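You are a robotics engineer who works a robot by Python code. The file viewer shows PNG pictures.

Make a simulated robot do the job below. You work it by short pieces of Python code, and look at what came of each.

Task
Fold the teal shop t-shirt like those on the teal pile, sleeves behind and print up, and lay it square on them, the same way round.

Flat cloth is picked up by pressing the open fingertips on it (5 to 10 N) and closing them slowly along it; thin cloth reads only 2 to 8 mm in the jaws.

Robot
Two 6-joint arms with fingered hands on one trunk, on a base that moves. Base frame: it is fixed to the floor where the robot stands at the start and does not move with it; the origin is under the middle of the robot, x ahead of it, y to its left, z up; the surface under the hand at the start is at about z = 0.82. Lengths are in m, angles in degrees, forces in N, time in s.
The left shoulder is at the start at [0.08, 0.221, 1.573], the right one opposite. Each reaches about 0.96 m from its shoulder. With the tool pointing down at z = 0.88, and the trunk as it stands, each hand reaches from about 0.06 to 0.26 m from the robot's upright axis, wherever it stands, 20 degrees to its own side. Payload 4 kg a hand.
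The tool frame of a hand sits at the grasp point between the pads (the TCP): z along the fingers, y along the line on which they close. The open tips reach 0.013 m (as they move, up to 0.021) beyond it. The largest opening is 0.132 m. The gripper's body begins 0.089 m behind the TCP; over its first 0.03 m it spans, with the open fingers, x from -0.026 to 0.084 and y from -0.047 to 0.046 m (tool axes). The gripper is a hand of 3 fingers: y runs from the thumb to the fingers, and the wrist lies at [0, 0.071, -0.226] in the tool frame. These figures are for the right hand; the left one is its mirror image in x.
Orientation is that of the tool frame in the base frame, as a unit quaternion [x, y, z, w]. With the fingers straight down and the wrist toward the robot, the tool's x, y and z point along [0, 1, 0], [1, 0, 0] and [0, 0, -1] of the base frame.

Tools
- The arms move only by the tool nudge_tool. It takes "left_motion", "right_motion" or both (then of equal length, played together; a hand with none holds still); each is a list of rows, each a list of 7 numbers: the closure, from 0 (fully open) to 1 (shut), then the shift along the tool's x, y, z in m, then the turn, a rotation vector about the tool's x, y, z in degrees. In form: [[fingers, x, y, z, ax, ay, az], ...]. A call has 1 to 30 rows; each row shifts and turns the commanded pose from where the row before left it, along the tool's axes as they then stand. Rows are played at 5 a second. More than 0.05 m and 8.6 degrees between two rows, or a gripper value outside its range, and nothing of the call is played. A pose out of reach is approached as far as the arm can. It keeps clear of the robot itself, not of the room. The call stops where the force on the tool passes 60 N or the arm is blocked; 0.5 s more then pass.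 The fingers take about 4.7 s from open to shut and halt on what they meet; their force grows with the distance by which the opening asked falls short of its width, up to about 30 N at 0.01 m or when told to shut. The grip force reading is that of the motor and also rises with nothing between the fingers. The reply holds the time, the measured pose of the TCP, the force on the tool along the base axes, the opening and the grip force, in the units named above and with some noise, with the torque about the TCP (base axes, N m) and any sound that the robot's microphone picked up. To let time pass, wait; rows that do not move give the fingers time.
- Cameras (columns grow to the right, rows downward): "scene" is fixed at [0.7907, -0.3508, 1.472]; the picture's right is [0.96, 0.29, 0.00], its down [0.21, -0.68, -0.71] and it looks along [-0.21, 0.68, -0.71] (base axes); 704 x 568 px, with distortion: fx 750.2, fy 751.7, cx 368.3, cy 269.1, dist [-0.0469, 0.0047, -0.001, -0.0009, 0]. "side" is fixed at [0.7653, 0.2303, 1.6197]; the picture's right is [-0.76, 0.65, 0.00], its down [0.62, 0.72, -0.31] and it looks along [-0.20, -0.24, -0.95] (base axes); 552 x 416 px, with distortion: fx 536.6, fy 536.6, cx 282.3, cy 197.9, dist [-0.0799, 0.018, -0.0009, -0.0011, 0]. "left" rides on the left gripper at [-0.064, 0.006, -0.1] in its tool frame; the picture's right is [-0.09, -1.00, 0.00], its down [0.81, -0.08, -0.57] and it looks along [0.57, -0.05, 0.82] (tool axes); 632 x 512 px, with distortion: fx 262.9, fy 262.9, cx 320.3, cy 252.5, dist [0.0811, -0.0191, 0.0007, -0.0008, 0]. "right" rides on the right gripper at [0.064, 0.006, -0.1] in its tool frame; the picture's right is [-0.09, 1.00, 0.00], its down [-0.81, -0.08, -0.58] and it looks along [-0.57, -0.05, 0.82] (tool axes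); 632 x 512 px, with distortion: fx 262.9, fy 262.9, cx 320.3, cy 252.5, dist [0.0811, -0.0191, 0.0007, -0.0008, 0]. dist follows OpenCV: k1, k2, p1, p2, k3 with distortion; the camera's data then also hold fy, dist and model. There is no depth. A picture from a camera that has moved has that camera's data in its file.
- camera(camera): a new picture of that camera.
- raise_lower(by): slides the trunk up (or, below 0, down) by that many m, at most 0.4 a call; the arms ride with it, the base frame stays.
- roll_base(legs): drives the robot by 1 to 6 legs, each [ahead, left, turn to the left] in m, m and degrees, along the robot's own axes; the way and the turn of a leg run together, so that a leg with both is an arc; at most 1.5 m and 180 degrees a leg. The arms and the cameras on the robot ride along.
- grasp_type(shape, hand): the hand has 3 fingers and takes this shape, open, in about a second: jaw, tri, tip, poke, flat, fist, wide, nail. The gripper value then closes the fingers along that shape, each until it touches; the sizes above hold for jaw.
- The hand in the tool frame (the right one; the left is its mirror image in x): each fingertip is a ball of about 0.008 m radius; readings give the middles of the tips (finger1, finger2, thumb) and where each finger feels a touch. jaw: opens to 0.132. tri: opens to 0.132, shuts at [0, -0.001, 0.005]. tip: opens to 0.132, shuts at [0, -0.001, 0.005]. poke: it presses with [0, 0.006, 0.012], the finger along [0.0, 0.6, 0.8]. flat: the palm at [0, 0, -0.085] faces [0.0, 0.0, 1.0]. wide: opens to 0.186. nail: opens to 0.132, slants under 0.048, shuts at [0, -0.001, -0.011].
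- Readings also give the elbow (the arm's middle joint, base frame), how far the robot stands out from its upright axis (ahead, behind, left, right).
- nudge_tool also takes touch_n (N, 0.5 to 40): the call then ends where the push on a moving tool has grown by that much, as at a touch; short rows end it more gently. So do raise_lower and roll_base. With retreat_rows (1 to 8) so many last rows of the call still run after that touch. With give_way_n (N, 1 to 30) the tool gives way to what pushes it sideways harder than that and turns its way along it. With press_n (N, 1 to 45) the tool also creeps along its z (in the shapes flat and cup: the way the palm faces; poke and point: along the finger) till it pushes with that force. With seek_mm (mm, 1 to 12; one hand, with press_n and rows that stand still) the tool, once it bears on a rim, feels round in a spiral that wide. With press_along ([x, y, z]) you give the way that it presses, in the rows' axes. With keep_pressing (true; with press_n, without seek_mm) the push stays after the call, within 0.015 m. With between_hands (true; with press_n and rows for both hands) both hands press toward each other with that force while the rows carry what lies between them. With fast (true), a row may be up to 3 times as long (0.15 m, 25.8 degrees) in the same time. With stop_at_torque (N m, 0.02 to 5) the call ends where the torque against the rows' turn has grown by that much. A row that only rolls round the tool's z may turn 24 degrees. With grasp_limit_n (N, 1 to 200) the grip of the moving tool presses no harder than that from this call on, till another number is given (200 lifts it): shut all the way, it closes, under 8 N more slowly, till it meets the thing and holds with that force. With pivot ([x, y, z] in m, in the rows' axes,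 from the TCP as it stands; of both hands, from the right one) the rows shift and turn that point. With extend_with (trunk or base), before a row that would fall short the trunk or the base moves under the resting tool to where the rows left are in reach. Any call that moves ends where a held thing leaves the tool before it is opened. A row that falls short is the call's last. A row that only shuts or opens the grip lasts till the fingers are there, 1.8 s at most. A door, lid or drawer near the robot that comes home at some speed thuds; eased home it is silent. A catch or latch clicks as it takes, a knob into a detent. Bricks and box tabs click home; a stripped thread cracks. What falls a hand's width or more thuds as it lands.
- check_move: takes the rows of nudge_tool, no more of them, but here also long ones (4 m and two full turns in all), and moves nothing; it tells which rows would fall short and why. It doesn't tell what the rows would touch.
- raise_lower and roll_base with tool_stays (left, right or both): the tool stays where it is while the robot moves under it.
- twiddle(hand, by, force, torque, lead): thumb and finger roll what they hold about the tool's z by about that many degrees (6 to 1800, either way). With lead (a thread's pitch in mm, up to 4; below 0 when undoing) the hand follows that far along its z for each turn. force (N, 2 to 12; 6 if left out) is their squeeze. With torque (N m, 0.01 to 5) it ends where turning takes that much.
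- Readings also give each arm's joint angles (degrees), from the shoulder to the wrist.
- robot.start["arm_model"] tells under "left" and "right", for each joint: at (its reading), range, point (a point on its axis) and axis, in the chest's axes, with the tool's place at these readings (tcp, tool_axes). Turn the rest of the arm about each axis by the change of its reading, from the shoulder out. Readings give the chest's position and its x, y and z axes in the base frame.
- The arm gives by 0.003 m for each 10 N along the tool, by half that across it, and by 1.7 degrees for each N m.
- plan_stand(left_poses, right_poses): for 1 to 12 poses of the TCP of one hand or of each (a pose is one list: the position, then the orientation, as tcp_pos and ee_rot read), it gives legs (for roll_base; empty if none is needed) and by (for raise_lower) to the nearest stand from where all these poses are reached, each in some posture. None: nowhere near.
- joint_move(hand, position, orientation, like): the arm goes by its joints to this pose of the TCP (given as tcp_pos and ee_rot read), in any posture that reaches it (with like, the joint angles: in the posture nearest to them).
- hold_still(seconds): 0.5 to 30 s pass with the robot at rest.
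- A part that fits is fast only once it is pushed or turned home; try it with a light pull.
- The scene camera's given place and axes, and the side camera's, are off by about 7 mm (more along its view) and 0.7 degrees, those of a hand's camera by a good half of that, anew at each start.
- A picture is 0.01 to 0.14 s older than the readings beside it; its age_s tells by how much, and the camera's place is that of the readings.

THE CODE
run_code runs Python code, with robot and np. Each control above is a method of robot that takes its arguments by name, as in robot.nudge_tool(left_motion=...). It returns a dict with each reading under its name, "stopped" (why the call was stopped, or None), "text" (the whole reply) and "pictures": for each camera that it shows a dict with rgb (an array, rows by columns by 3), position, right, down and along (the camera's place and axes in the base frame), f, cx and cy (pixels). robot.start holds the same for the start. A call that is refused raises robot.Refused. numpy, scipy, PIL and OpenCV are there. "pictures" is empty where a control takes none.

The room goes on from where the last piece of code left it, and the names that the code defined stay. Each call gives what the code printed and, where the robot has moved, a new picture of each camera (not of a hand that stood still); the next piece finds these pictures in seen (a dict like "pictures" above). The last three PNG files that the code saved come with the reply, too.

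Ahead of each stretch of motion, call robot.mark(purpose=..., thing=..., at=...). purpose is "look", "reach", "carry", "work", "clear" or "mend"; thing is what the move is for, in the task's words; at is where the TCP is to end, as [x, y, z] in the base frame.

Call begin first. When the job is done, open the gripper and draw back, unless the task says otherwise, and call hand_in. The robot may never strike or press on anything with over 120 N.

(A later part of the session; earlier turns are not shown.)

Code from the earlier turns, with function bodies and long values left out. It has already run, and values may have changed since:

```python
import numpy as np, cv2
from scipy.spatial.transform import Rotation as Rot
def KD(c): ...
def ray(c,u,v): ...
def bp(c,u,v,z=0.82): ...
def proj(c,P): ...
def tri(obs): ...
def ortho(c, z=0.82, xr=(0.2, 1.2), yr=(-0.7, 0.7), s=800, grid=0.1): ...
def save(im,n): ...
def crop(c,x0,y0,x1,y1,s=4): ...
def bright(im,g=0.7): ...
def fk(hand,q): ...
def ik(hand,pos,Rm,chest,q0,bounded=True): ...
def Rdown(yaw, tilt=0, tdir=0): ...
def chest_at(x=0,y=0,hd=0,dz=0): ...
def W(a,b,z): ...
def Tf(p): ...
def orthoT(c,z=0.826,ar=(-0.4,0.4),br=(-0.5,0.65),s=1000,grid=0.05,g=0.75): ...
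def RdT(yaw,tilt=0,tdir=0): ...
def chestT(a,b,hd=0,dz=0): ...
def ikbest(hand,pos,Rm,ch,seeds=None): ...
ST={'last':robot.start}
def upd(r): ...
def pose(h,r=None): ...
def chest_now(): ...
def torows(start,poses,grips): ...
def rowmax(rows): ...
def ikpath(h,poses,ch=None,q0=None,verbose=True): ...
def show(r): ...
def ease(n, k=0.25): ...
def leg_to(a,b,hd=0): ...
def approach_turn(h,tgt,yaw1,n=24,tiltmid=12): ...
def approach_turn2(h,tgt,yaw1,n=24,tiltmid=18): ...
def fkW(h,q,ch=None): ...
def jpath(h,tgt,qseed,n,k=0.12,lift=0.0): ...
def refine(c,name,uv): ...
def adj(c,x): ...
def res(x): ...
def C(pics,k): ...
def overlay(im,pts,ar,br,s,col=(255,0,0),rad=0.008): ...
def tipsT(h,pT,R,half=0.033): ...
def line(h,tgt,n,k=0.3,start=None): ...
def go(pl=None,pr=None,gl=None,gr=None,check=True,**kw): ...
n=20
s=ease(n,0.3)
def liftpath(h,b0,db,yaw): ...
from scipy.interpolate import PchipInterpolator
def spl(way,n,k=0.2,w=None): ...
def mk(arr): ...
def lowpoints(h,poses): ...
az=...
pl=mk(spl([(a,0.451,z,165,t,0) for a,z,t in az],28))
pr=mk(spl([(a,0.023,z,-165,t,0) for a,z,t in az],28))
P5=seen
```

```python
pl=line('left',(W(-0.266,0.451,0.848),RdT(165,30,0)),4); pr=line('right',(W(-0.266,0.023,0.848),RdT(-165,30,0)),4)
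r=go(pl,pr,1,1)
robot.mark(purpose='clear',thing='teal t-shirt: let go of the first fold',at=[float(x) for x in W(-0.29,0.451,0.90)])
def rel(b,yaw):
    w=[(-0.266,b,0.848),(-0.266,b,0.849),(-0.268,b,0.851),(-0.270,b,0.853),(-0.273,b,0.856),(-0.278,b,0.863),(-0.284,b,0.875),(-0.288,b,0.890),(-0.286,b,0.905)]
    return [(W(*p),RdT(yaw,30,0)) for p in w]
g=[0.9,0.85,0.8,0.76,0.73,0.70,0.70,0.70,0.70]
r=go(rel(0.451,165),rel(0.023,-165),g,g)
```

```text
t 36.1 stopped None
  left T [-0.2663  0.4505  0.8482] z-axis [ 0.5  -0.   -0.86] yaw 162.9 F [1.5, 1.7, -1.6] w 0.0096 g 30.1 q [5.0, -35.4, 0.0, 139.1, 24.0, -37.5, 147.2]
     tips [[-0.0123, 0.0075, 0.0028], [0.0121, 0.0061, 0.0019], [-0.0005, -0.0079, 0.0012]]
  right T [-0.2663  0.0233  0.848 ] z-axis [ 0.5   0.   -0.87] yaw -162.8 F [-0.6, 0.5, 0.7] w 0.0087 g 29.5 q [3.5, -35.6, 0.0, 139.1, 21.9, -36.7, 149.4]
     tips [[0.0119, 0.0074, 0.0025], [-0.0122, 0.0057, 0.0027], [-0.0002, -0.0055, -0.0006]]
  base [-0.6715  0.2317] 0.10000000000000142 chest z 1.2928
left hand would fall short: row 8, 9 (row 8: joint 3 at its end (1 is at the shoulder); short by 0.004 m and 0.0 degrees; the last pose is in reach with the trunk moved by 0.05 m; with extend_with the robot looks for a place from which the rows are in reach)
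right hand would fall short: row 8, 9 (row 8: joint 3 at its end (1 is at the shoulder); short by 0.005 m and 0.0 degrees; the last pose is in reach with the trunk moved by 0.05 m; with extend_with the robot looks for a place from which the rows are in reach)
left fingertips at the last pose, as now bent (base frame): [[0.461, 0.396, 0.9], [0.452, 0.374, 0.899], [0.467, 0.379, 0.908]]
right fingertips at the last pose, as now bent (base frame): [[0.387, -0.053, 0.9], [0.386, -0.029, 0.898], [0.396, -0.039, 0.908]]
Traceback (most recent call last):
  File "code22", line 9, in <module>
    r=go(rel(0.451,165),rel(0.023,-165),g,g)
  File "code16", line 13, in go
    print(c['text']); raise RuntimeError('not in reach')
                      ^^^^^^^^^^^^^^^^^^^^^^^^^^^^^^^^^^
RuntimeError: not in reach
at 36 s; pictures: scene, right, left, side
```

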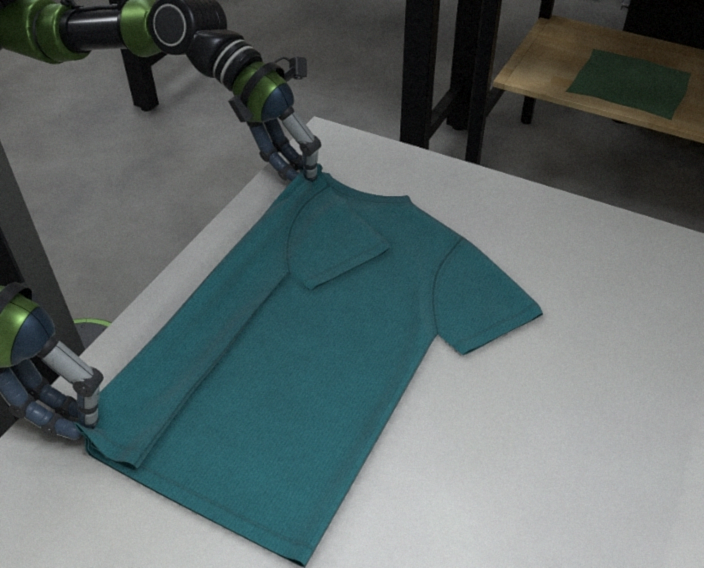

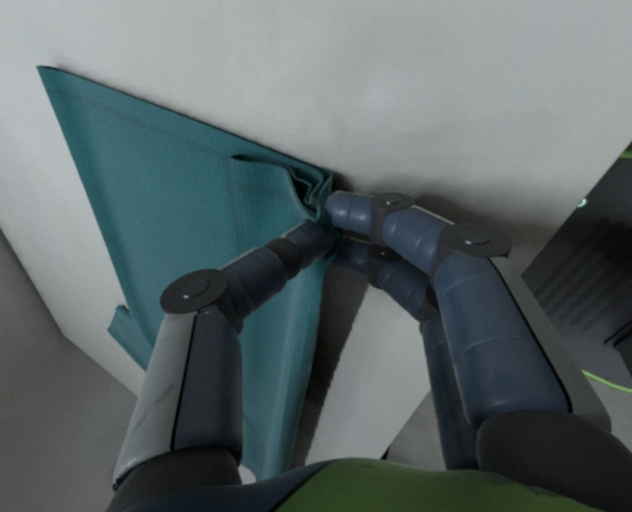

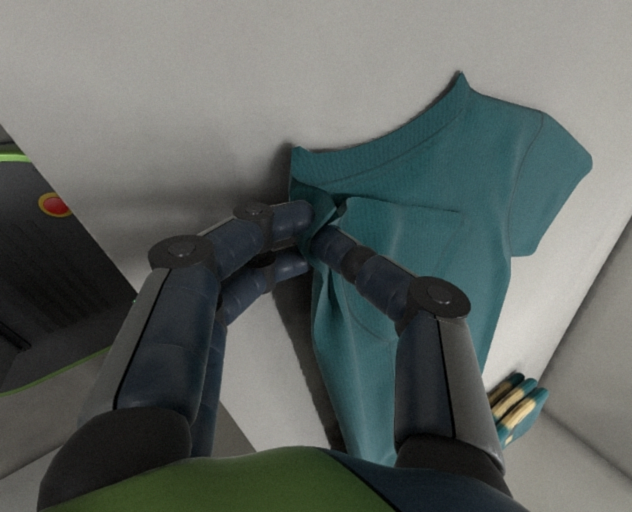

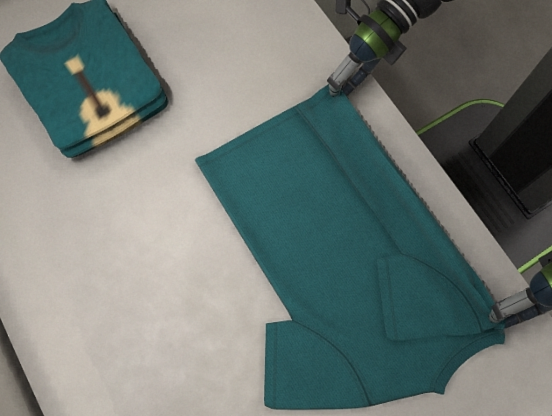

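```python
P6=seen
ar=(-0.35,0.15);br=(-0.05,0.55);s_=1800
im=orthoT(C(P6,'side'),0.822,ar,br,s_)
sc=C(P6,'side')
for n,uv in dict(hem=(195,158.5),cufflow=(266,322.5),tip=(264.5,407),pit=(292,321),colF=(443,394)).items(): print(n,Tf(bp(sc,*refine(sc,n,uv),0.822)))
GL=np.array([0.036,0.372]); GR=np.array([-0.048,0.028])
overlay(im,tipsT('left',np.r_[GL,0.83],RdT(160),0.028),ar,br,s_); overlay(im,tipsT('right',np.r_[GR,0.83],RdT(-165),0.028),ar,br,s_)
save(im,'a.png')
```

```text
hem [-0.01    0.0012  0.822 ]
cufflow [0.0248 0.2809 0.822 ]
tip [0.0847 0.3775 0.822 ]
pit [-0.01    0.2963  0.822 ]
colF [-0.1376  0.4989  0.822 ]
at 36 s; pictures: a.png
```

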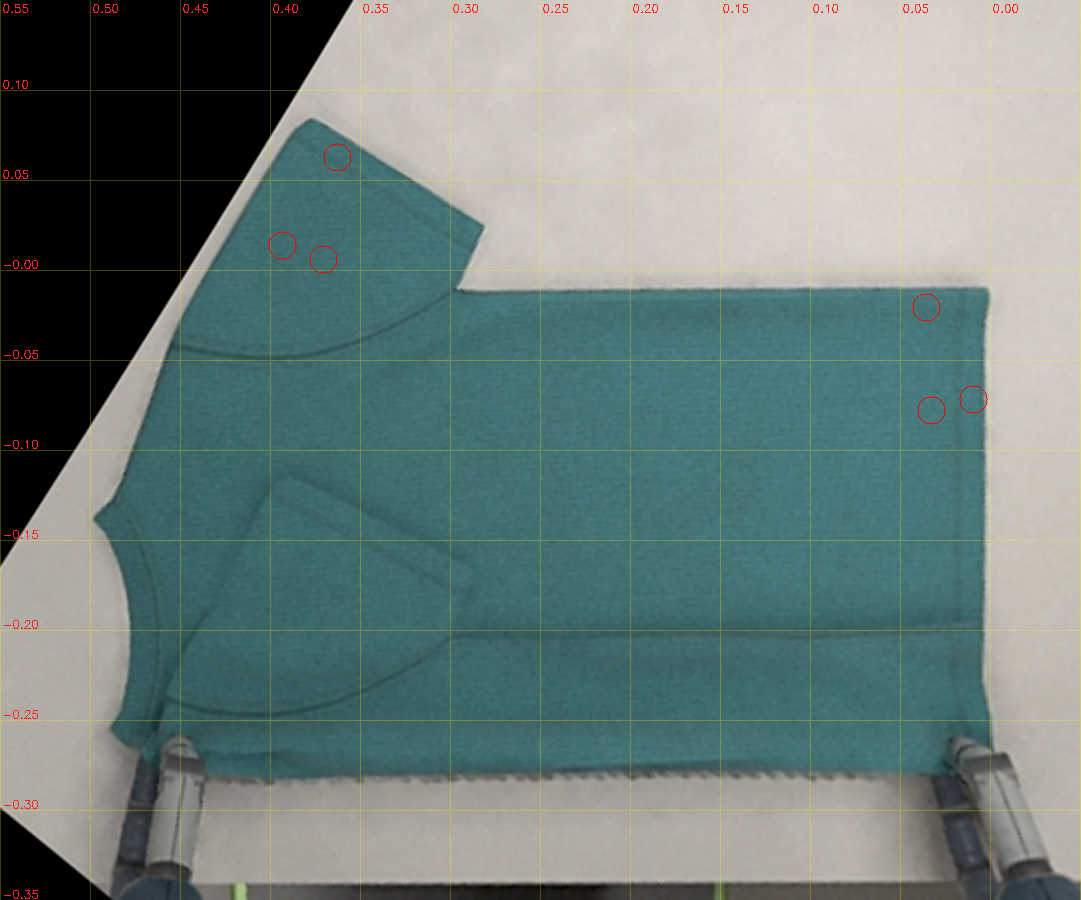

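```python
GL=np.array([0.040,0.374]); GR=np.array([-0.044,0.028])
def rel(b,yaw):
    w=[(-0.266,0.848,30),(-0.266,0.849,30),(-0.268,0.851,29),(-0.270,0.853,28),(-0.273,0.856,26),(-0.277,0.863,24),(-0.280,0.874,21),(-0.280,0.888,18)]
    return [(W(a,b,z),RdT(yaw,t,0)) for a,z,t in w]
g=[0.9,0.85,0.8,0.76,0.73,0.70,0.70,0.70]
pl=rel(0.451,165)+mk(spl([(-0.280,0.451,0.888,165,18,0),(-0.265,0.448,0.908,165,14,0),(-0.12,0.41,0.915,162,5,0),(0.02,0.377,0.89,160,0,0),(*GL,0.868,160,0,0)],13,0.2))
pr=rel(0.023,-165)+mk(spl([(-0.280,0.023,0.888,-165,18,0),(-0.268,0.023,0.908,-165,14,0),(-0.16,0.025,0.915,-165,5,0),(-0.06,0.028,0.89,-165,0,0),(*GR,0.868,-165,0,0)],13,0.2))
g=g+[0.70]*13
lowpoints('left',pl); lowpoints('right',pr)
r=go(pl[:8],pr[:8],g[:8],g[:8])
robot.mark(purpose='reach',thing='teal t-shirt (free sleeve cuff and hem corner)',at=[float(x) for x in W(*GL,0.835)])
r=go(pl[8:],pr[8:],g[8:],g[8:])
```

```text
left err max 0.0 at 8 qmin [ -6. -34.   0.  77.   9. -88. 147.] qmax [  5.  34.   0. 147.  24. -38. 168.] dqmax [2. 7. 0. 8. 2. 8. 3.]
   lowest elbow [-0.6177  0.4544  0.9168] lowest wrist [-0.4379  0.4694  1.0094]
right err max 0.9 at 8 qmin [  0. -35.   0.  99.  10. -90. 151.] qmax [  3.  21.   0. 147.  21. -37. 168.] dqmax [0. 6. 0. 6. 2. 8. 2.]
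   lowest elbow [-0.6009  0.0132  0.9162] lowest wrist [-0.4379  0.0047  1.0092]
left hand would fall short: row 8 (row 8: joint 3 at its end (1 is at the shoulder); short by 0.005 m and 1.0 degrees; the last pose is in reach with the trunk moved by 0.05 m; with extend_with the robot looks for a place from which the rows are in reach)
right hand would fall short: row 8 (row 8: joint 3 at its end (1 is at the shoulder); short by 0.006 m and 1.0 degrees; the last pose is in reach with the trunk moved by 0.05 m; with extend_with the robot looks for a place from which the rows are in reach)
left fingertips at the last pose, as now bent (base frame): [[0.466, 0.395, 0.884], [0.457, 0.373, 0.883], [0.474, 0.378, 0.889]]
right fingertips at the last pose, as now bent (base frame): [[0.392, -0.054, 0.884], [0.391, -0.03, 0.882], [0.402, -0.04, 0.89]]
Traceback (most recent call last):
  File "code24", line 11, in <module>
    r=go(pl[:8],pr[:8],g[:8],g[:8])
  File "code16", line 13, in go
    print(c['text']); raise RuntimeError('not in reach')
                      ^^^^^^^^^^^^^^^^^^^^^^^^^^^^^^^^^^
RuntimeError: not in reach
at 36 s; pictures: scene, side
```

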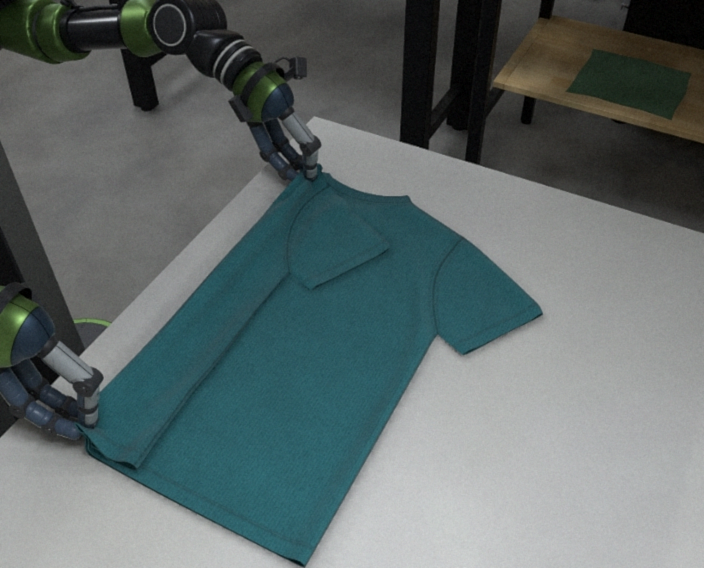

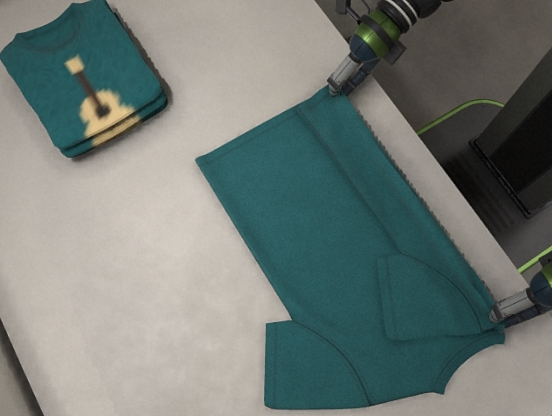

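```python
def rel(b,yaw):
    w=[(-0.266,0.848,30),(-0.267,0.849,30),(-0.269,0.850,30),(-0.271,0.852,30),(-0.273,0.853,30),(-0.275,0.855,30),(-0.277,0.857,30)]
    return [(W(a,b,z),RdT(yaw,t,0)) for a,z,t in w]
g=[0.9,0.85,0.8,0.76,0.73,0.70,0.70]
r=go(rel(0.451,165),rel(0.023,-165),g,g)
r=upd(robot.raise_lower(by=0.05)); show(r)
robot.mark(purpose='reach',thing='teal t-shirt (free sleeve cuff and hem corner)',at=[float(x) for x in W(*GL,0.835)])
pl=mk(spl([(*Tf(pose('left')[0]),165,30,0),(-0.12,0.41,0.915,162,14,0),(0.02,0.377,0.89,160,1,0),(*GL,0.868,160,0,0)],13,0.25))
pr=mk(spl([(*Tf(pose('right')[0]),-165,30,0),(-0.16,0.025,0.915,-165,14,0),(-0.06,0.028,0.89,-165,1,0),(*GR,0.868,-165,0,0)],13,0.25))
lowpoints('left',pl); lowpoints('right',pr)
r=go(pl,pr,0.70,0.70)
```

```text
t 38.1 stopped None
  left T [-0.2768  0.4513  0.8571] z-axis [ 0.5  -0.   -0.86] yaw 162.9 F [1.7, 2.9, -1.3] w 0.0381 g 0.0 q [5.7, -37.1, 0.0, 141.4, 24.8, -38.2, 146.5]
     tips [[-0.0118, 0.0285, 0.0049], [0.0123, 0.027, 0.0047], [0.0002, -0.0292, 0.0042]]
  right T [-0.2777  0.0229  0.8576] z-axis [ 0.5  -0.   -0.86] yaw -162.5 F [-0.9, 0.3, 0.1] w 0.0396 g 0.1 q [3.4, -37.7, 0.0, 141.5, 21.5, -36.8, 149.4]
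     tips [[0.0122, 0.0278, 0.0049], [-0.012, 0.028, 0.0054], [0.0, -0.0291, 0.0039]]
  base [-0.6715  0.2317] 0.10000000000000142 chest z 1.2928
t 39.2 stopped None
  left T [-0.277   0.4513  0.9062] z-axis [ 0.5  -0.   -0.87] yaw 162.9 F [2.4, 2.3, -2.1] w 0.0381 g 0.1 q [5.8, -37.2, 0.0, 141.2, 24.9, -38.1, 146.4]
     tips [[-0.0118, 0.0285, 0.0049], [0.0123, 0.027, 0.0047], [0.0002, -0.0292, 0.0042]]
  right T [-0.2777  0.0231  0.9067] z-axis [ 0.5  -0.   -0.86] yaw -162.5 F [-1.3, 0.1, 0.4] w 0.0396 g 0.1 q [3.3, -37.7, 0.0, 141.4, 21.4, -36.7, 149.5]
     tips [[0.0122, 0.0278, 0.0049], [-0.012, 0.028, 0.0054], [0.0, -0.0291, 0.0039]]
  base [-0.6715  0.2317] 0.10000000000000142 chest z 1.3431
left err max 0.0 at 3 qmin [ -6. -34.   0.  71.   9. -73. 150.] qmax [  4.  32.   0. 140.  21. -41. 166.] dqmax [2. 8. 0. 9. 4. 7. 5.]
   lowest elbow [-0.6058  0.4551  0.9667] lowest wrist [-0.4366  0.4673  1.072 ]
right err max 0.0 at 12 qmin [  0. -35.   0.  94.  10. -77. 152.] qmax [  3.  18.   0. 141.  19. -40. 166.] dqmax [0. 6. 0. 7. 2. 7. 3.]
   lowest elbow [-0.5986  0.0131  0.9665] lowest wrist [-0.4396  0.0049  1.0723]
t 43.1 stopped None
  left T [0.0406 0.3736 0.8685] z-axis [ 0.    0.01 -1.  ] yaw 160.0 F [0.4, 1.5, -0.4] w 0.0384 g 0.1 q [-6.0, 31.1, 0.0, 74.4, 9.5, -66.4, 164.9]
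     tips [[-0.0118, 0.0285, 0.0049], [0.0122, 0.028, 0.0053], [0.0002, -0.0292, 0.0042]]
  right T [-0.0434  0.0265  0.8688] z-axis [ 0.  0. -1.] yaw -165.3 F [0.2, 0.5, -0.1] w 0.0396 g 0.0 q [0.7, 17.3, 0.0, 96.0, 10.3, -74.3, 165.4]
     tips [[0.0122, 0.0278, 0.0049], [-0.012, 0.028, 0.0054], [0.0, -0.0291, 0.0039]]
  base [-0.6715  0.2317] 0.10000000000000142 chest z 1.3427
at 43 s; pictures: scene, right, left, side
```

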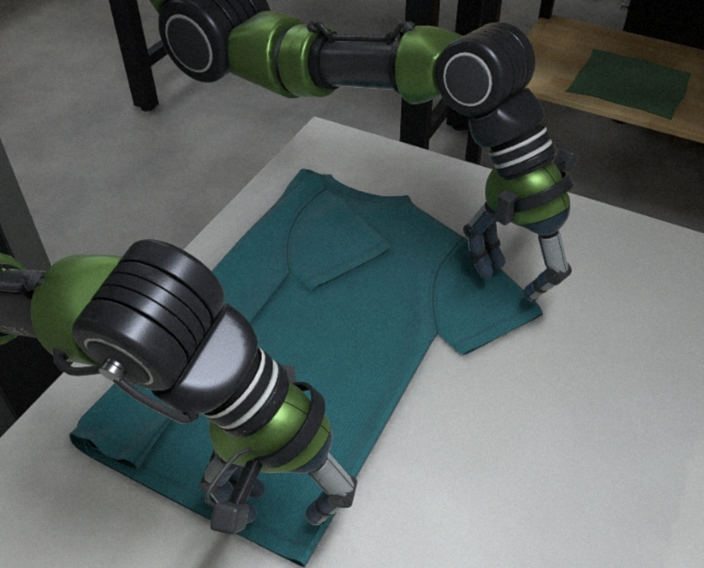

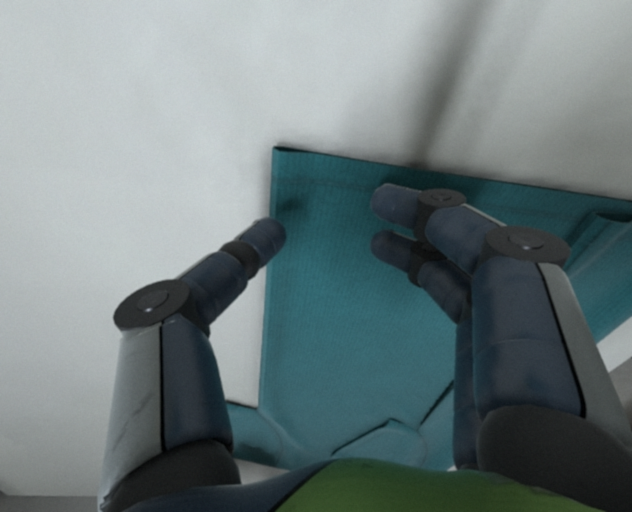

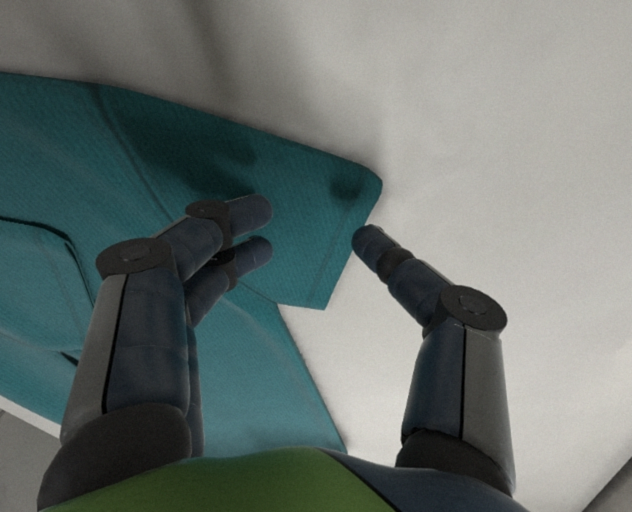

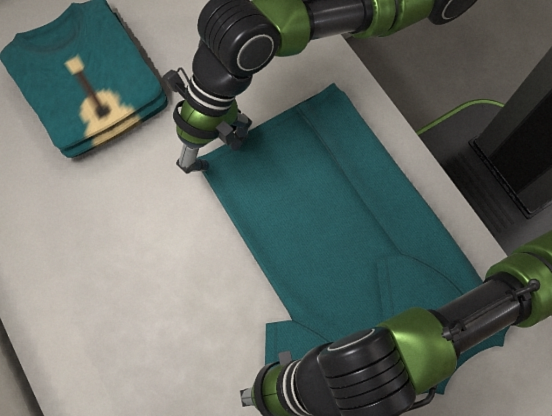

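```python
P7=seen
ar=(-0.15,0.12)
a=overlay(orthoT(C(P7,'left'),0.822,ar,(0.25,0.5),2000),tipsT('left',np.r_[GL,0.83],RdT(160),0.028),ar,(0.25,0.5),2000)
b=overlay(orthoT(C(P7,'right'),0.822,ar,(-0.08,0.17),2000),tipsT('right',np.r_[GR,0.83],RdT(-165),0.028),ar,(-0.08,0.17),2000)
save(np.hstack([a,b]),'a.png')
save(orthoT(C(P7,'side'),0.828,(-0.35,0.15),(-0.05,0.55),1800),'b.png')
save(np.hstack([bright(crop(P7['scene'],55,400,185,500,5),0.55),bright(crop(P7['scene'],270,150,400,250,5),0.55)]),'c.png')
```

```text
at 43 s; pictures: a.png, b.png, c.png
```

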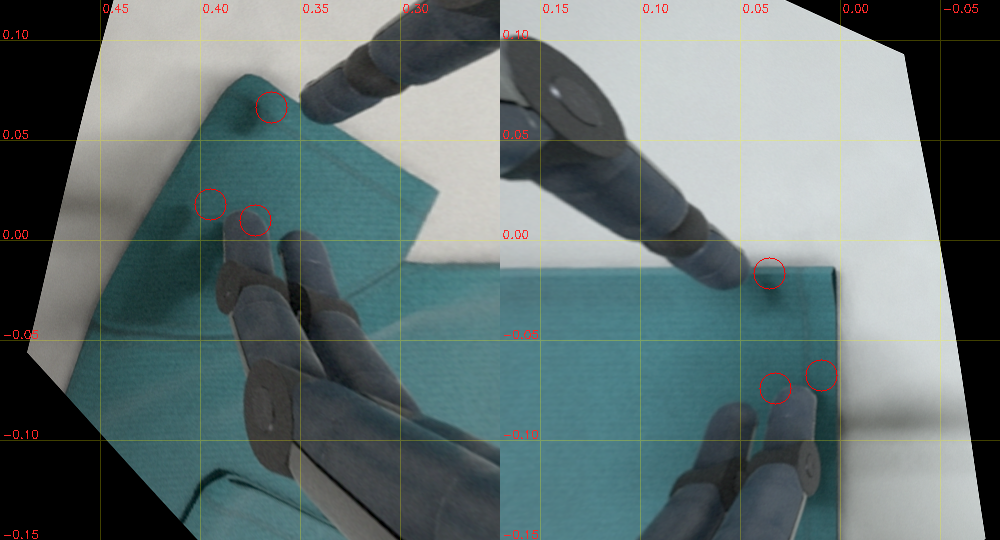

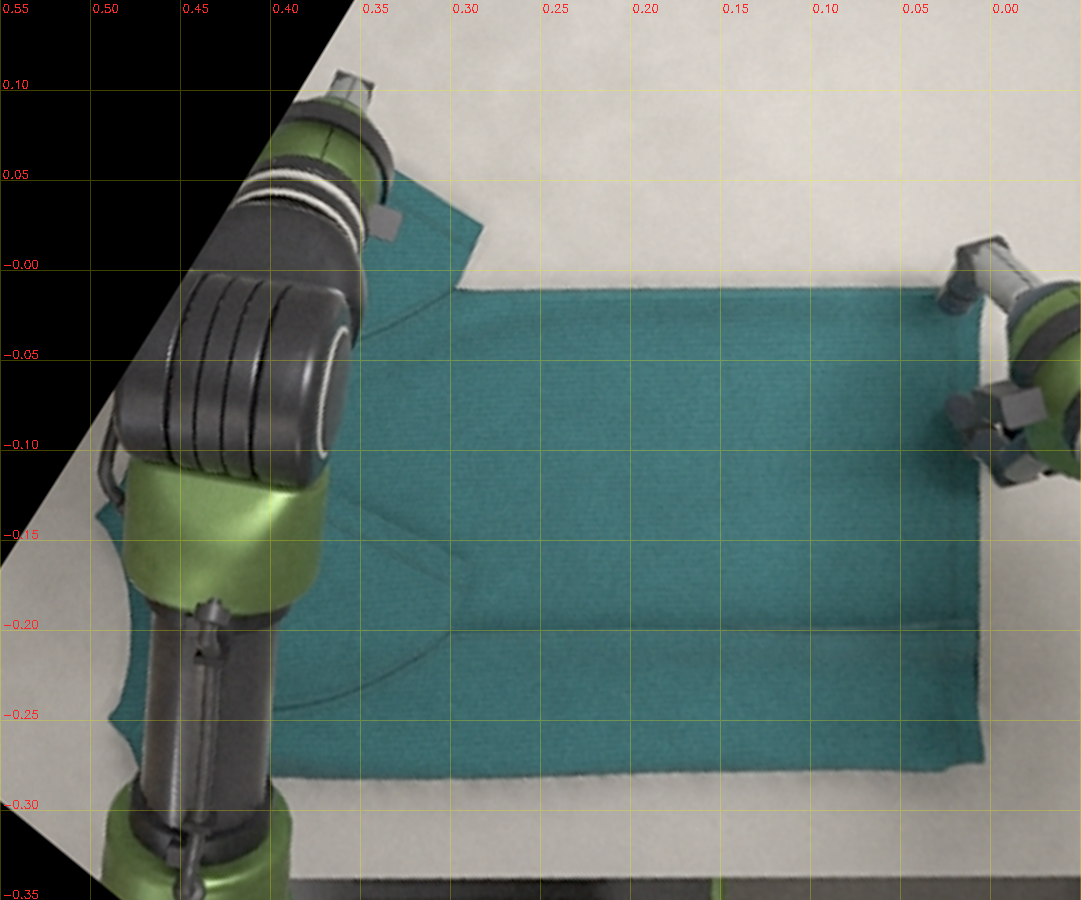

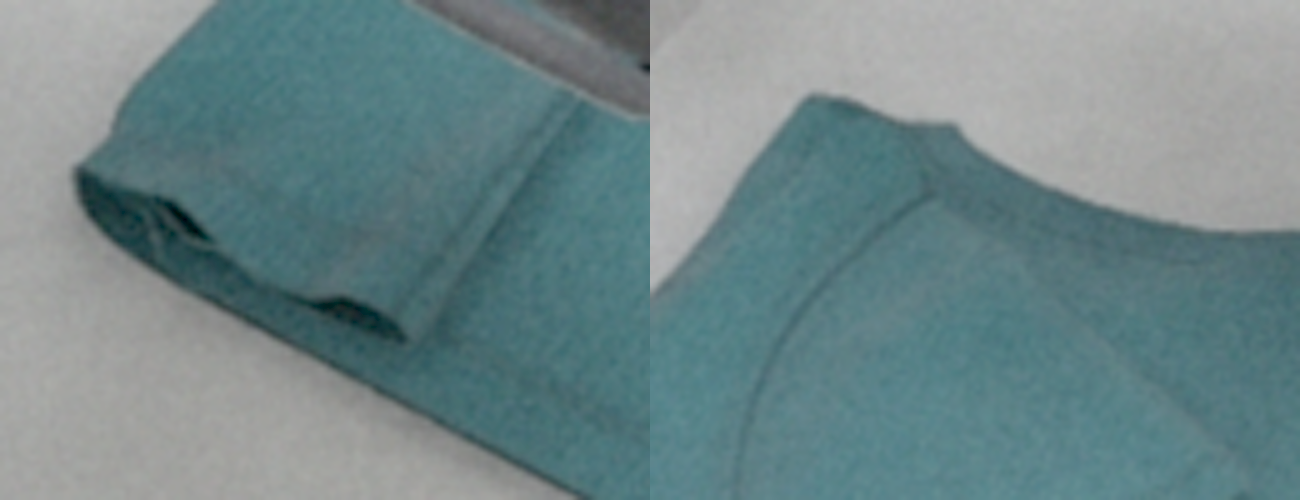

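```python
show(ST['last'])
def lev(R,d=-0.8): return R@Rot.from_rotvec([np.radians(d),0,0]).as_matrix()
GL=np.array([0.039,0.375]); GR=np.array([-0.046,0.028])
robot.mark(purpose='reach',thing='teal t-shirt (free sleeve cuff and hem corner)',at=[float(x) for x in W(*GL,0.835)])
r=go(line('left',(W(*GL,0.838),lev(RdT(160))),4),line('right',(W(*GR,0.838),lev(RdT(-165))),4),0.70,0.70)
still=[[0.70,0,0,0,0,0,0]]*6
r=upd(robot.nudge_tool(left_motion=still,right_motion=still,press_n=7)); show(r)
if min(r['left_contact_force'][2],r['right_contact_force'][2])>4.5:
    rows=[[float(g),0,0,0,0,0,0] for g in np.linspace(0.73,1.0,10)]+[[1,0,0,0,0,0,0]]*2
    r=upd(robot.nudge_tool(left_motion=rows,right_motion=rows,press_n=7)); show(r)
```

```text
t 43.1 stopped None
  left T [0.0406 0.3736 0.8685] z-axis [ 0.    0.01 -1.  ] yaw 160.0 F [0.4, 1.5, -0.4] w 0.0384 g 0.1 q [-6.0, 31.1, 0.0, 74.4, 9.5, -66.4, 164.9]
     tips [[-0.0118, 0.0285, 0.0049], [0.0122, 0.028, 0.0053], [0.0002, -0.0292, 0.0042]]
  right T [-0.0434  0.0265  0.8688] z-axis [ 0.  0. -1.] yaw -165.3 F [0.2, 0.5, -0.1] w 0.0396 g 0.0 q [0.7, 17.3, 0.0, 96.0, 10.3, -74.3, 165.4]
     tips [[0.0122, 0.0278, 0.0049], [-0.012, 0.028, 0.0054], [0.0, -0.0291, 0.0039]]
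  base [-0.6715  0.2317] 0.10000000000000142 chest z 1.3427
t 44.2 stopped None
  left T [0.0389 0.3749 0.8388] z-axis [-0.01 -0.   -1.  ] yaw 160.0 F [0.6, 0.4, 0.0] w 0.0384 g 0.1 q [-5.7, 30.8, 0.0, 70.0, 10.5, -62.7, 164.0]
     tips [[-0.0118, 0.0285, 0.0049], [0.0122, 0.028, 0.0053], [0.0002, -0.0292, 0.0042]]
  right T [-0.046   0.0285  0.8377] z-axis [-0.01 -0.   -1.  ] yaw -164.8 F [0.1, 0.3, 0.4] w 0.0396 g 0.0 q [0.4, 16.1, 0.0, 92.4, 10.5, -70.3, 164.4]
     tips [[0.0122, 0.0278, 0.0049], [-0.012, 0.028, 0.0054], [0.0, -0.0291, 0.0039]]
  base [-0.6715  0.2317] 0.10000000000000142 chest z 1.3427
t 46.1 stopped None
  left T [0.039  0.375  0.8355] z-axis [-0.01 -0.   -1.  ] yaw 160.0 F [0.2, 0.3, 7.0] w 0.0405 g 0.0 q [-5.6, 30.8, 0.0, 69.2, 10.7, -61.7, 163.7]
     tips [[-0.0118, 0.0285, 0.0049], [0.0122, 0.028, 0.0053], [0.0002, -0.0292, 0.0042]]
  right T [-0.046   0.0289  0.8357] z-axis [-0.01 -0.   -1.  ] yaw -164.8 F [0.1, -0.2, 7.5] w 0.0399 g 0.0 q [0.3, 16.3, 0.0, 91.6, 10.3, -69.8, 164.3]
     tips [[0.0122, 0.0278, 0.0049], [-0.012, 0.028, 0.0054], [0.0, -0.0291, 0.0039]]
  base [-0.6715  0.2317] 0.10000000000000142 chest z 1.3428
t 51.1 stopped None
  left T [0.0382 0.3751 0.8325] z-axis [-0.01 -0.   -1.  ] yaw 160.0 F [0.1, 0.9, 7.5] w 0.0105 g 30.2 q [-5.7, 30.9, 0.0, 68.7, 10.7, -61.4, 163.7]
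     tips [[-0.0118, 0.0072, 0.0028], [0.0118, 0.007, 0.003], [0.0, -0.0061, 0.0003]]
  right T [-0.0465  0.0285  0.8331] z-axis [-0.01 -0.   -1.  ] yaw -164.8 F [-0.5, -0.1, 6.4] w 0.0102 g 30.2 q [0.4, 16.3, 0.0, 91.3, 10.3, -69.6, 164.2]
     tips [[0.0122, 0.0068, 0.0029], [-0.0121, 0.0072, 0.0031], [0.0001, -0.0066, -0.0001]]
  base [-0.6715  0.2317] 0.10000000000000142 chest z 1.3428
at 51 s; pictures: scene, right, left, side
```

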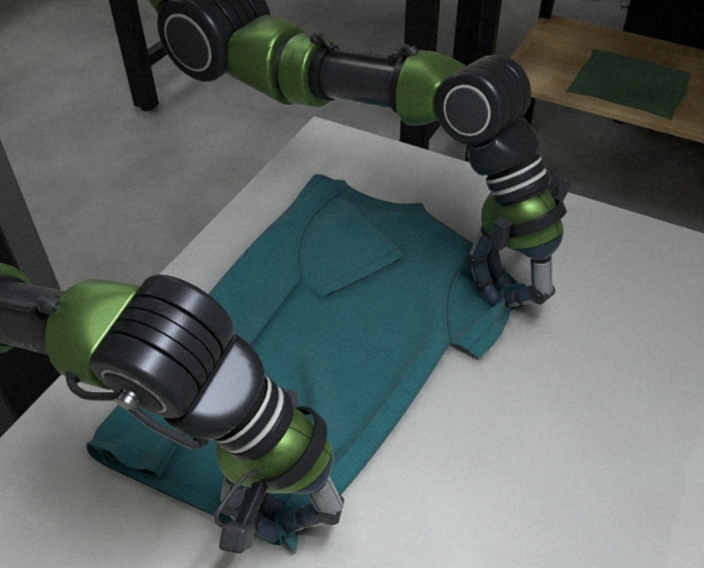

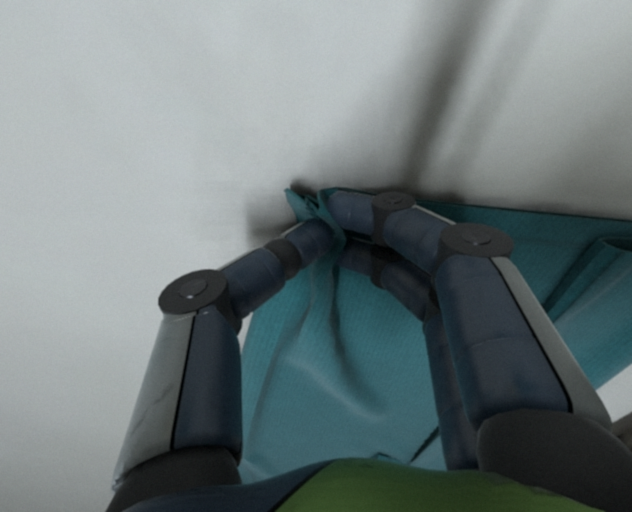

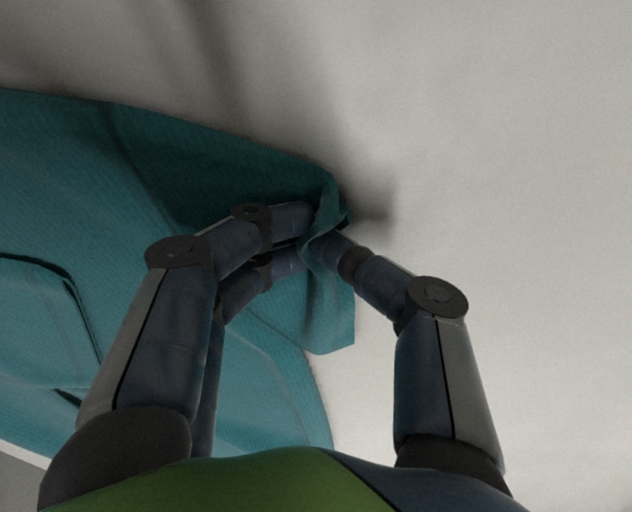

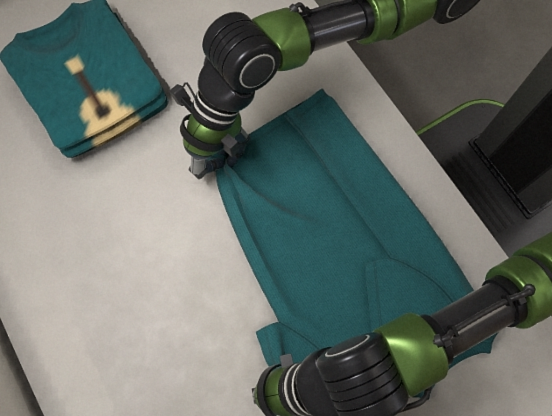

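```python
P8=seen
save(orthoT(C(P8,'side'),0.828,(-0.35,0.15),(-0.05,0.55),1800),'a.png')
save(orthoT(C(P8,'scene'),0.824,(-0.35,0.15),(-0.05,0.55),1800),'b.png')
save(np.hstack([bright(crop(P8['right'],260,165,390,285,5),0.55),bright(crop(P8['left'],260,155,390,275,5),0.55)]),'c.png')
```

```text
at 51 s; pictures: a.png, b.png, c.png
```

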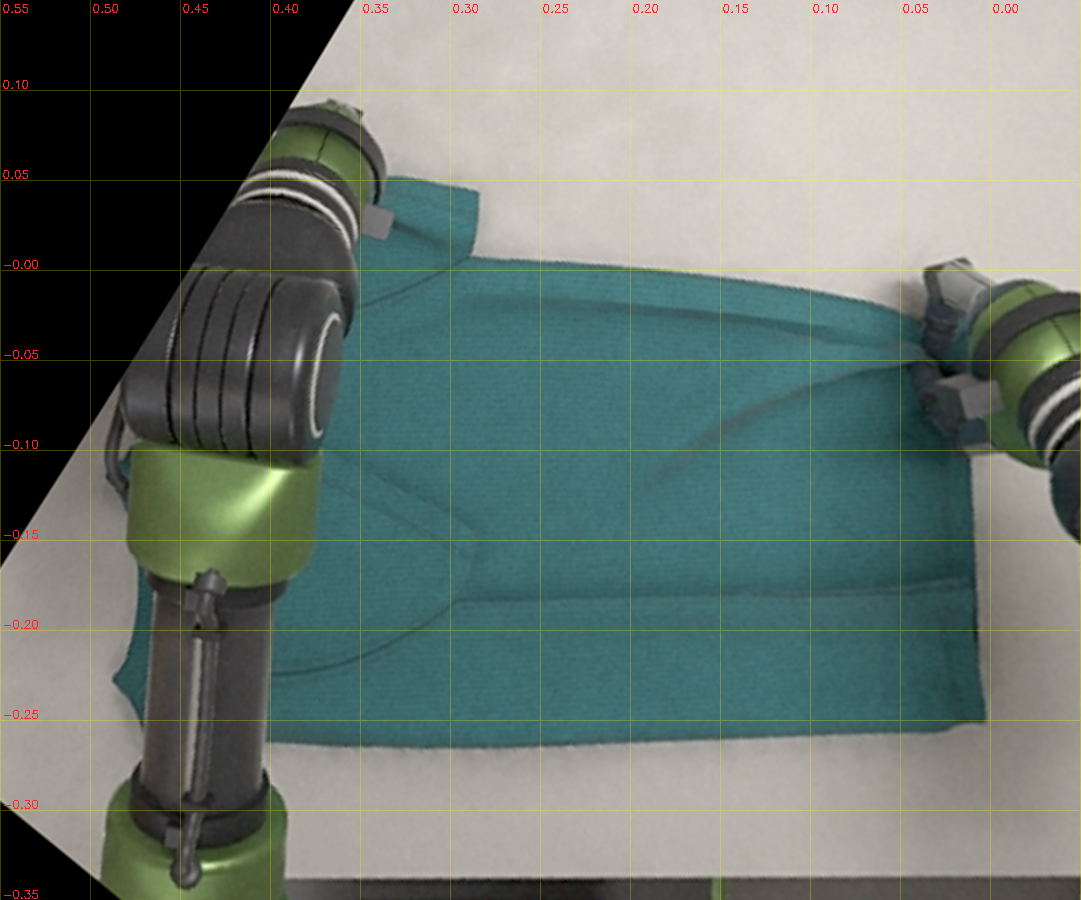

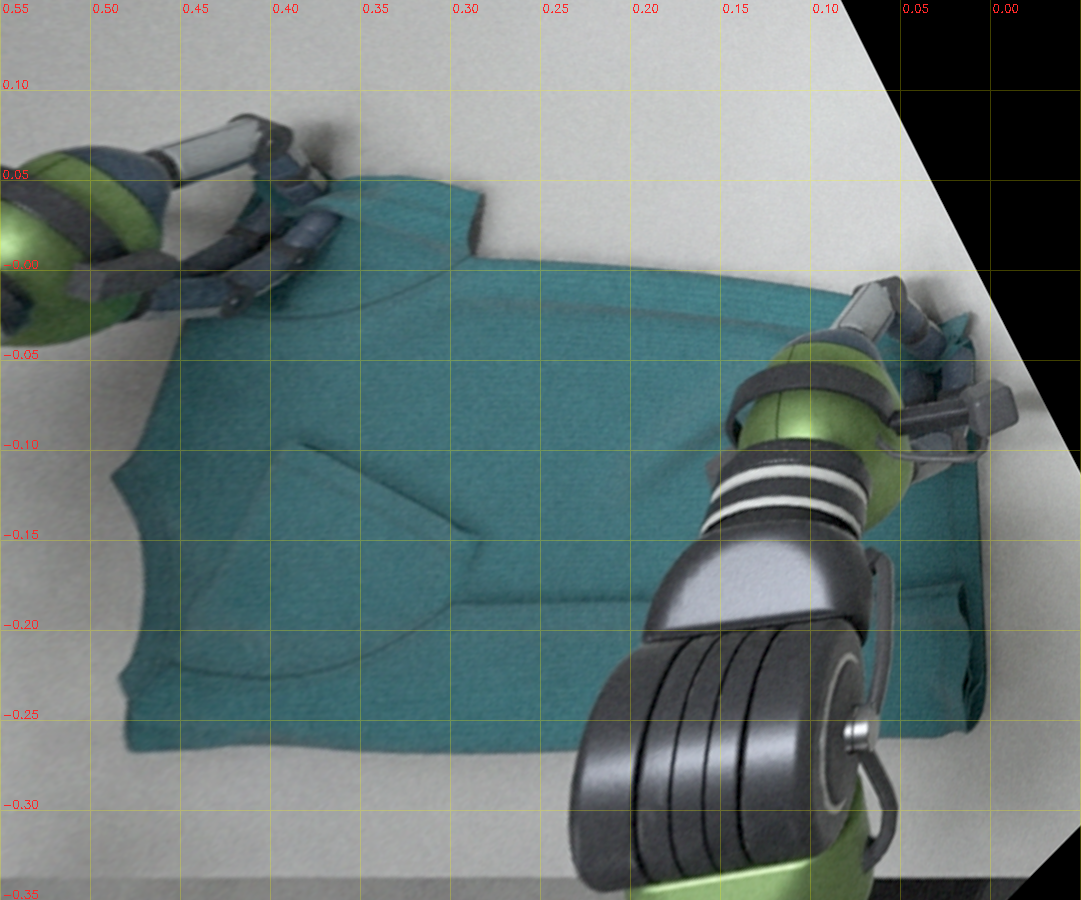

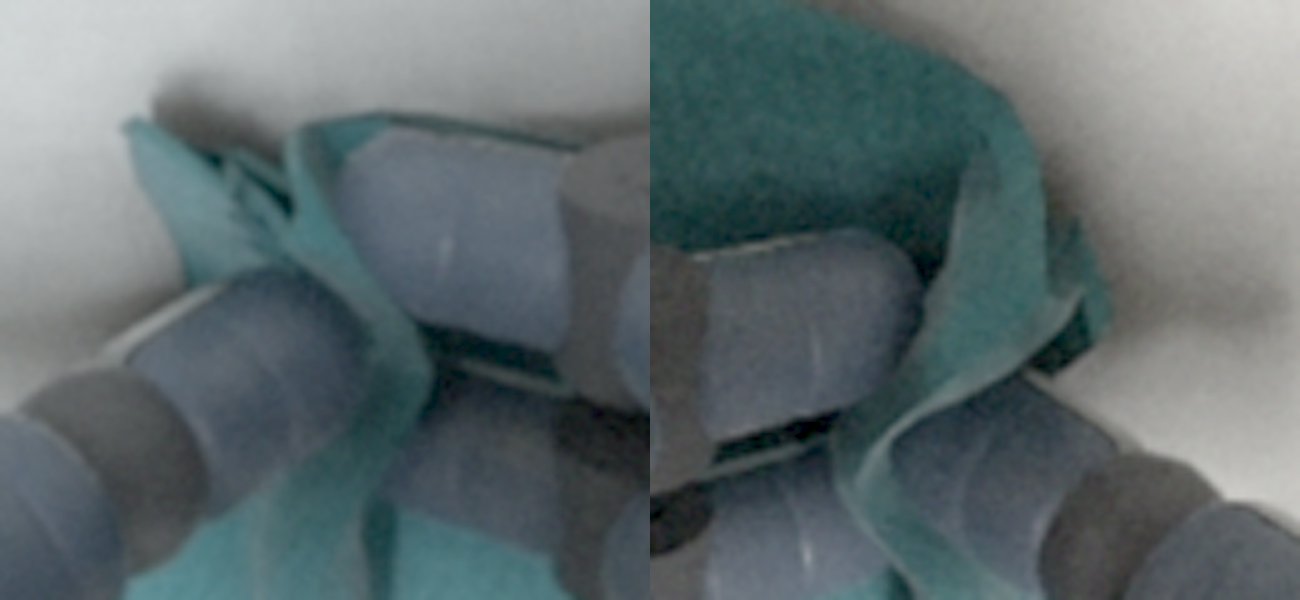

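```python
robot.mark(purpose='work',thing='teal t-shirt: fold the second side and sleeve onto its back',at=[float(x) for x in W(-0.177,0.379,0.853)])
wl=[(0.038,0.375,0.8325,160,0,0),(0.034,0.377,0.862,160,2,0),(0.005,0.379,0.906,161,7,0),(-0.07,0.379,0.937,162,16,0),(-0.14,0.379,0.912,163,26,0),(-0.170,0.379,0.875,164,31,0),(-0.178,0.379,0.856,164,32,0)]
wr=[(-0.0465,0.0285,0.833,-165,0,0),(-0.047,0.027,0.848,-165,2,0),(-0.054,0.025,0.863,-165,7,0),(-0.072,0.025,0.871,-165,16,0),(-0.089,0.025,0.863,-165,26,0),(-0.096,0.025,0.854,-165,31,0),(-0.098,0.025,0.850,-165,32,0)]
w=np.linalg.norm(np.diff(np.array(wl)[:,:3],axis=0),axis=1)
pl=mk(spl(wl,20,0.25,w)); pr=mk(spl(wr,20,0.25,w))
print([round(float(np.linalg.norm(a[0]-b[0])),3) for a,b in zip(pl,pr)])
lowpoints('left',pl); lowpoints('right',pr)
r=go(pl,pr,1,1)
```

```text
[0.357, 0.358, 0.359, 0.36, 0.361, 0.362, 0.361, 0.36, 0.36, 0.36, 0.36, 0.36, 0.36, 0.361, 0.361, 0.362, 0.362, 0.363, 0.363, 0.363]
left err max 3.3 at 19 qmin [-12. -20.   0.  69.  -1. -70. 164.] qmax [ -6.  31.   0. 126.  11. -31. 172.] dqmax [1. 5. 0. 6. 2. 6. 1.]
   lowest elbow [-0.6023  0.4557  0.9664] lowest wrist [-0.3544  0.403   1.0115]
right err max 0.0 at 17 qmin [  0.  -9.   0.  91.  11. -69. 151.] qmax [  1.  16.   0. 112.  20. -33. 164.] dqmax [0. 2. 0. 2. 1. 4. 2.]
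   lowest elbow [-0.5914  0.0128  0.9661] lowest wrist [-0.2754  0.0067  1.0051]
left hand would fall short: row 20 (row 20: joint 6 at its end (1 is at the shoulder); short by 0.005 m and 1.0 degrees; the last pose is in reach with the trunk moved by -0.15 m; with extend_with the robot looks for a place from which the rows are in reach)
left fingertips at the last pose, as now bent (base frame): [[0.556, 0.307, 0.849], [0.547, 0.285, 0.845], [0.56, 0.291, 0.856]]
right fingertips at the last pose, as now bent (base frame): [[0.574, -0.081, 0.841], [0.572, -0.058, 0.837], [0.583, -0.067, 0.849]]
Traceback (most recent call last):
  File "code29", line 9, in <module>
    r=go(pl,pr,1,1)
  File "code16", line 13, in go
    print(c['text']); raise RuntimeError('not in reach')
                      ^^^^^^^^^^^^^^^^^^^^^^^^^^^^^^^^^^
RuntimeError: not in reach
at 51 s; pictures: scene, side
```

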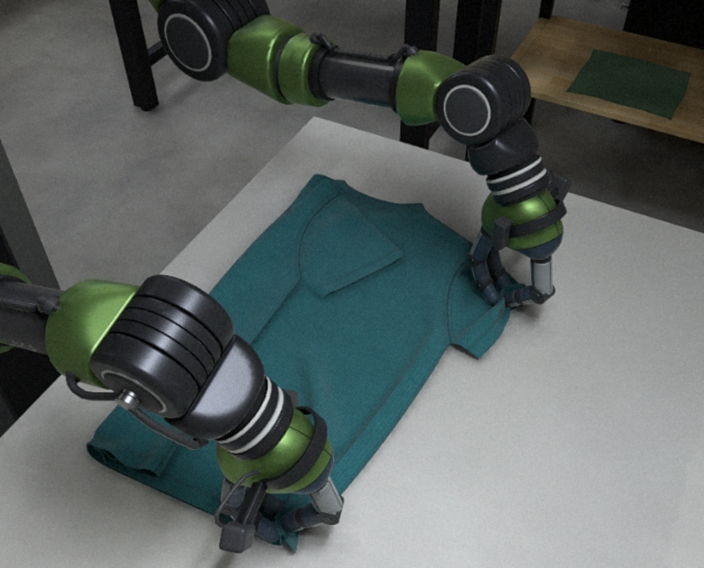

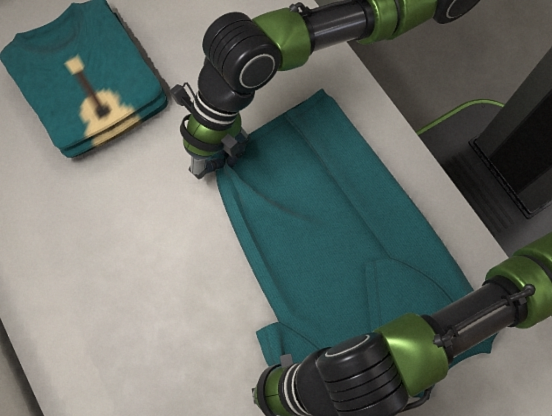

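```python
wl=[(a,b,z,160-2*i/6,t,d) for i,(a,b,z,y,t,d) in enumerate(wl)]
pl=mk(spl(wl,20,0.25,w))
lowpoints('left',pl)
r=go(pl,pr,1,1)
P9=None
```

```text
left err max 0.0 at 19 qmin [-11. -20.   0.  69.   6. -70. 162.] qmax [ -6.  31.   0. 126.  11. -32. 165.] dqmax [1. 5. 0. 6. 0. 6. 0.]
   lowest elbow [-0.6014  0.4555  0.9663] lowest wrist [-0.353   0.4056  1.0127]
t 55.6 stopped None
  left T [-0.1785  0.3791  0.8529] z-axis [ 0.53 -0.   -0.85] yaw 154.5 F [2.0, 2.3, -2.0] w 0.0096 g 30.3 q [-11.8, -21.0, 0.0, 122.6, 5.6, -31.3, 162.1]
     tips [[-0.0118, 0.0072, 0.0028], [0.0118, 0.007, 0.003], [0.0006, -0.0071, 0.0006]]
  right T [-0.0982  0.0258  0.8456] z-axis [ 0.53 -0.01 -0.85] yaw -162.6 F [-0.9, 0.6, 1.0] w 0.0087 g 29.9 q [1.0, -9.8, 0.0, 112.0, 19.1, -32.7, 151.7]
     tips [[0.0122, 0.0068, 0.0029], [-0.0118, 0.0067, 0.0033], [-0.0004, -0.0062, 0.0]]
  base [-0.6715  0.2317] 0.10000000000000142 chest z 1.3427
at 56 s; pictures: scene, right, left, side
```

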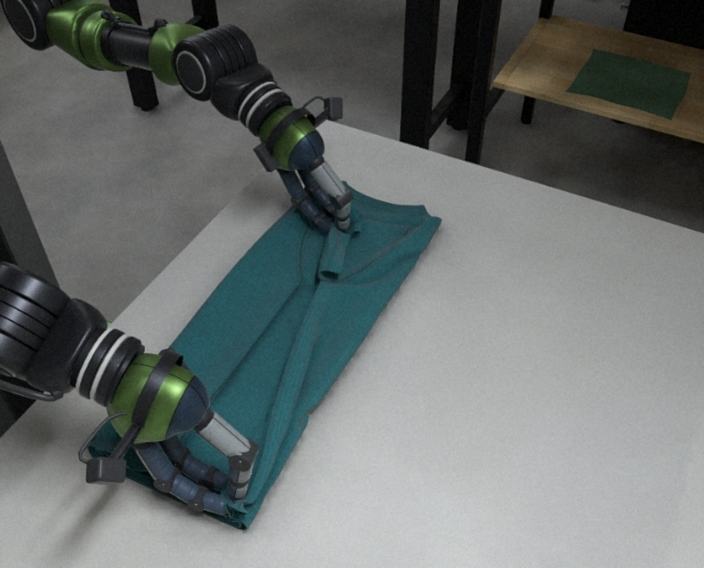

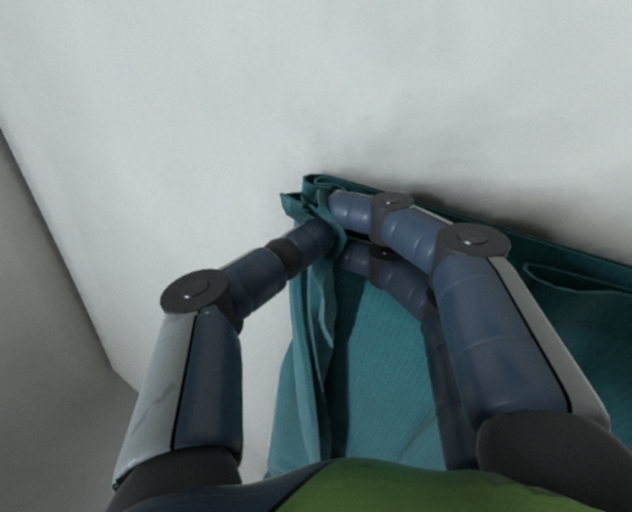

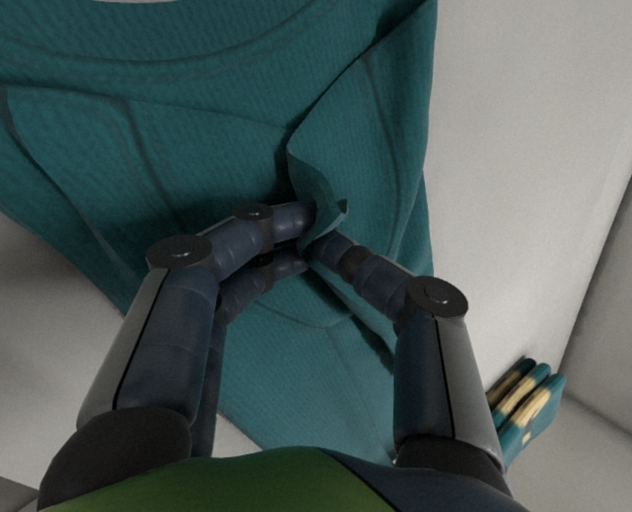

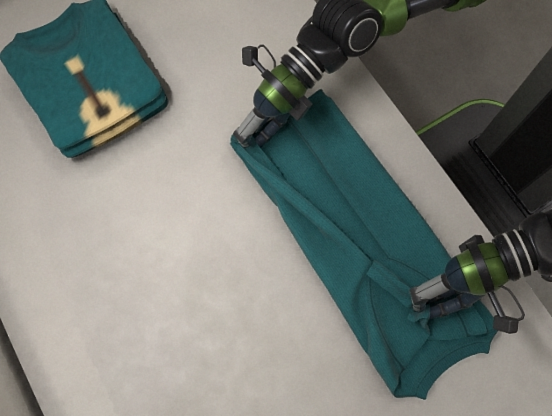

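```python
P9=seen
save(orthoT(C(P9,'side'),0.832,(-0.32,0.02),(-0.05,0.55),2000,g=0.6),'a.png')
save(bright(crop(P9['scene'],190,170,460,545,3),0.55),'b.png')
save(np.hstack([bright(crop(P9['right'],255,160,385,400,4),0.55),bright(crop(P9['left'],260,120,440,360,4),0.55)]),'c.png')
```

```text
at 56 s; pictures: a.png, b.png, c.png
```

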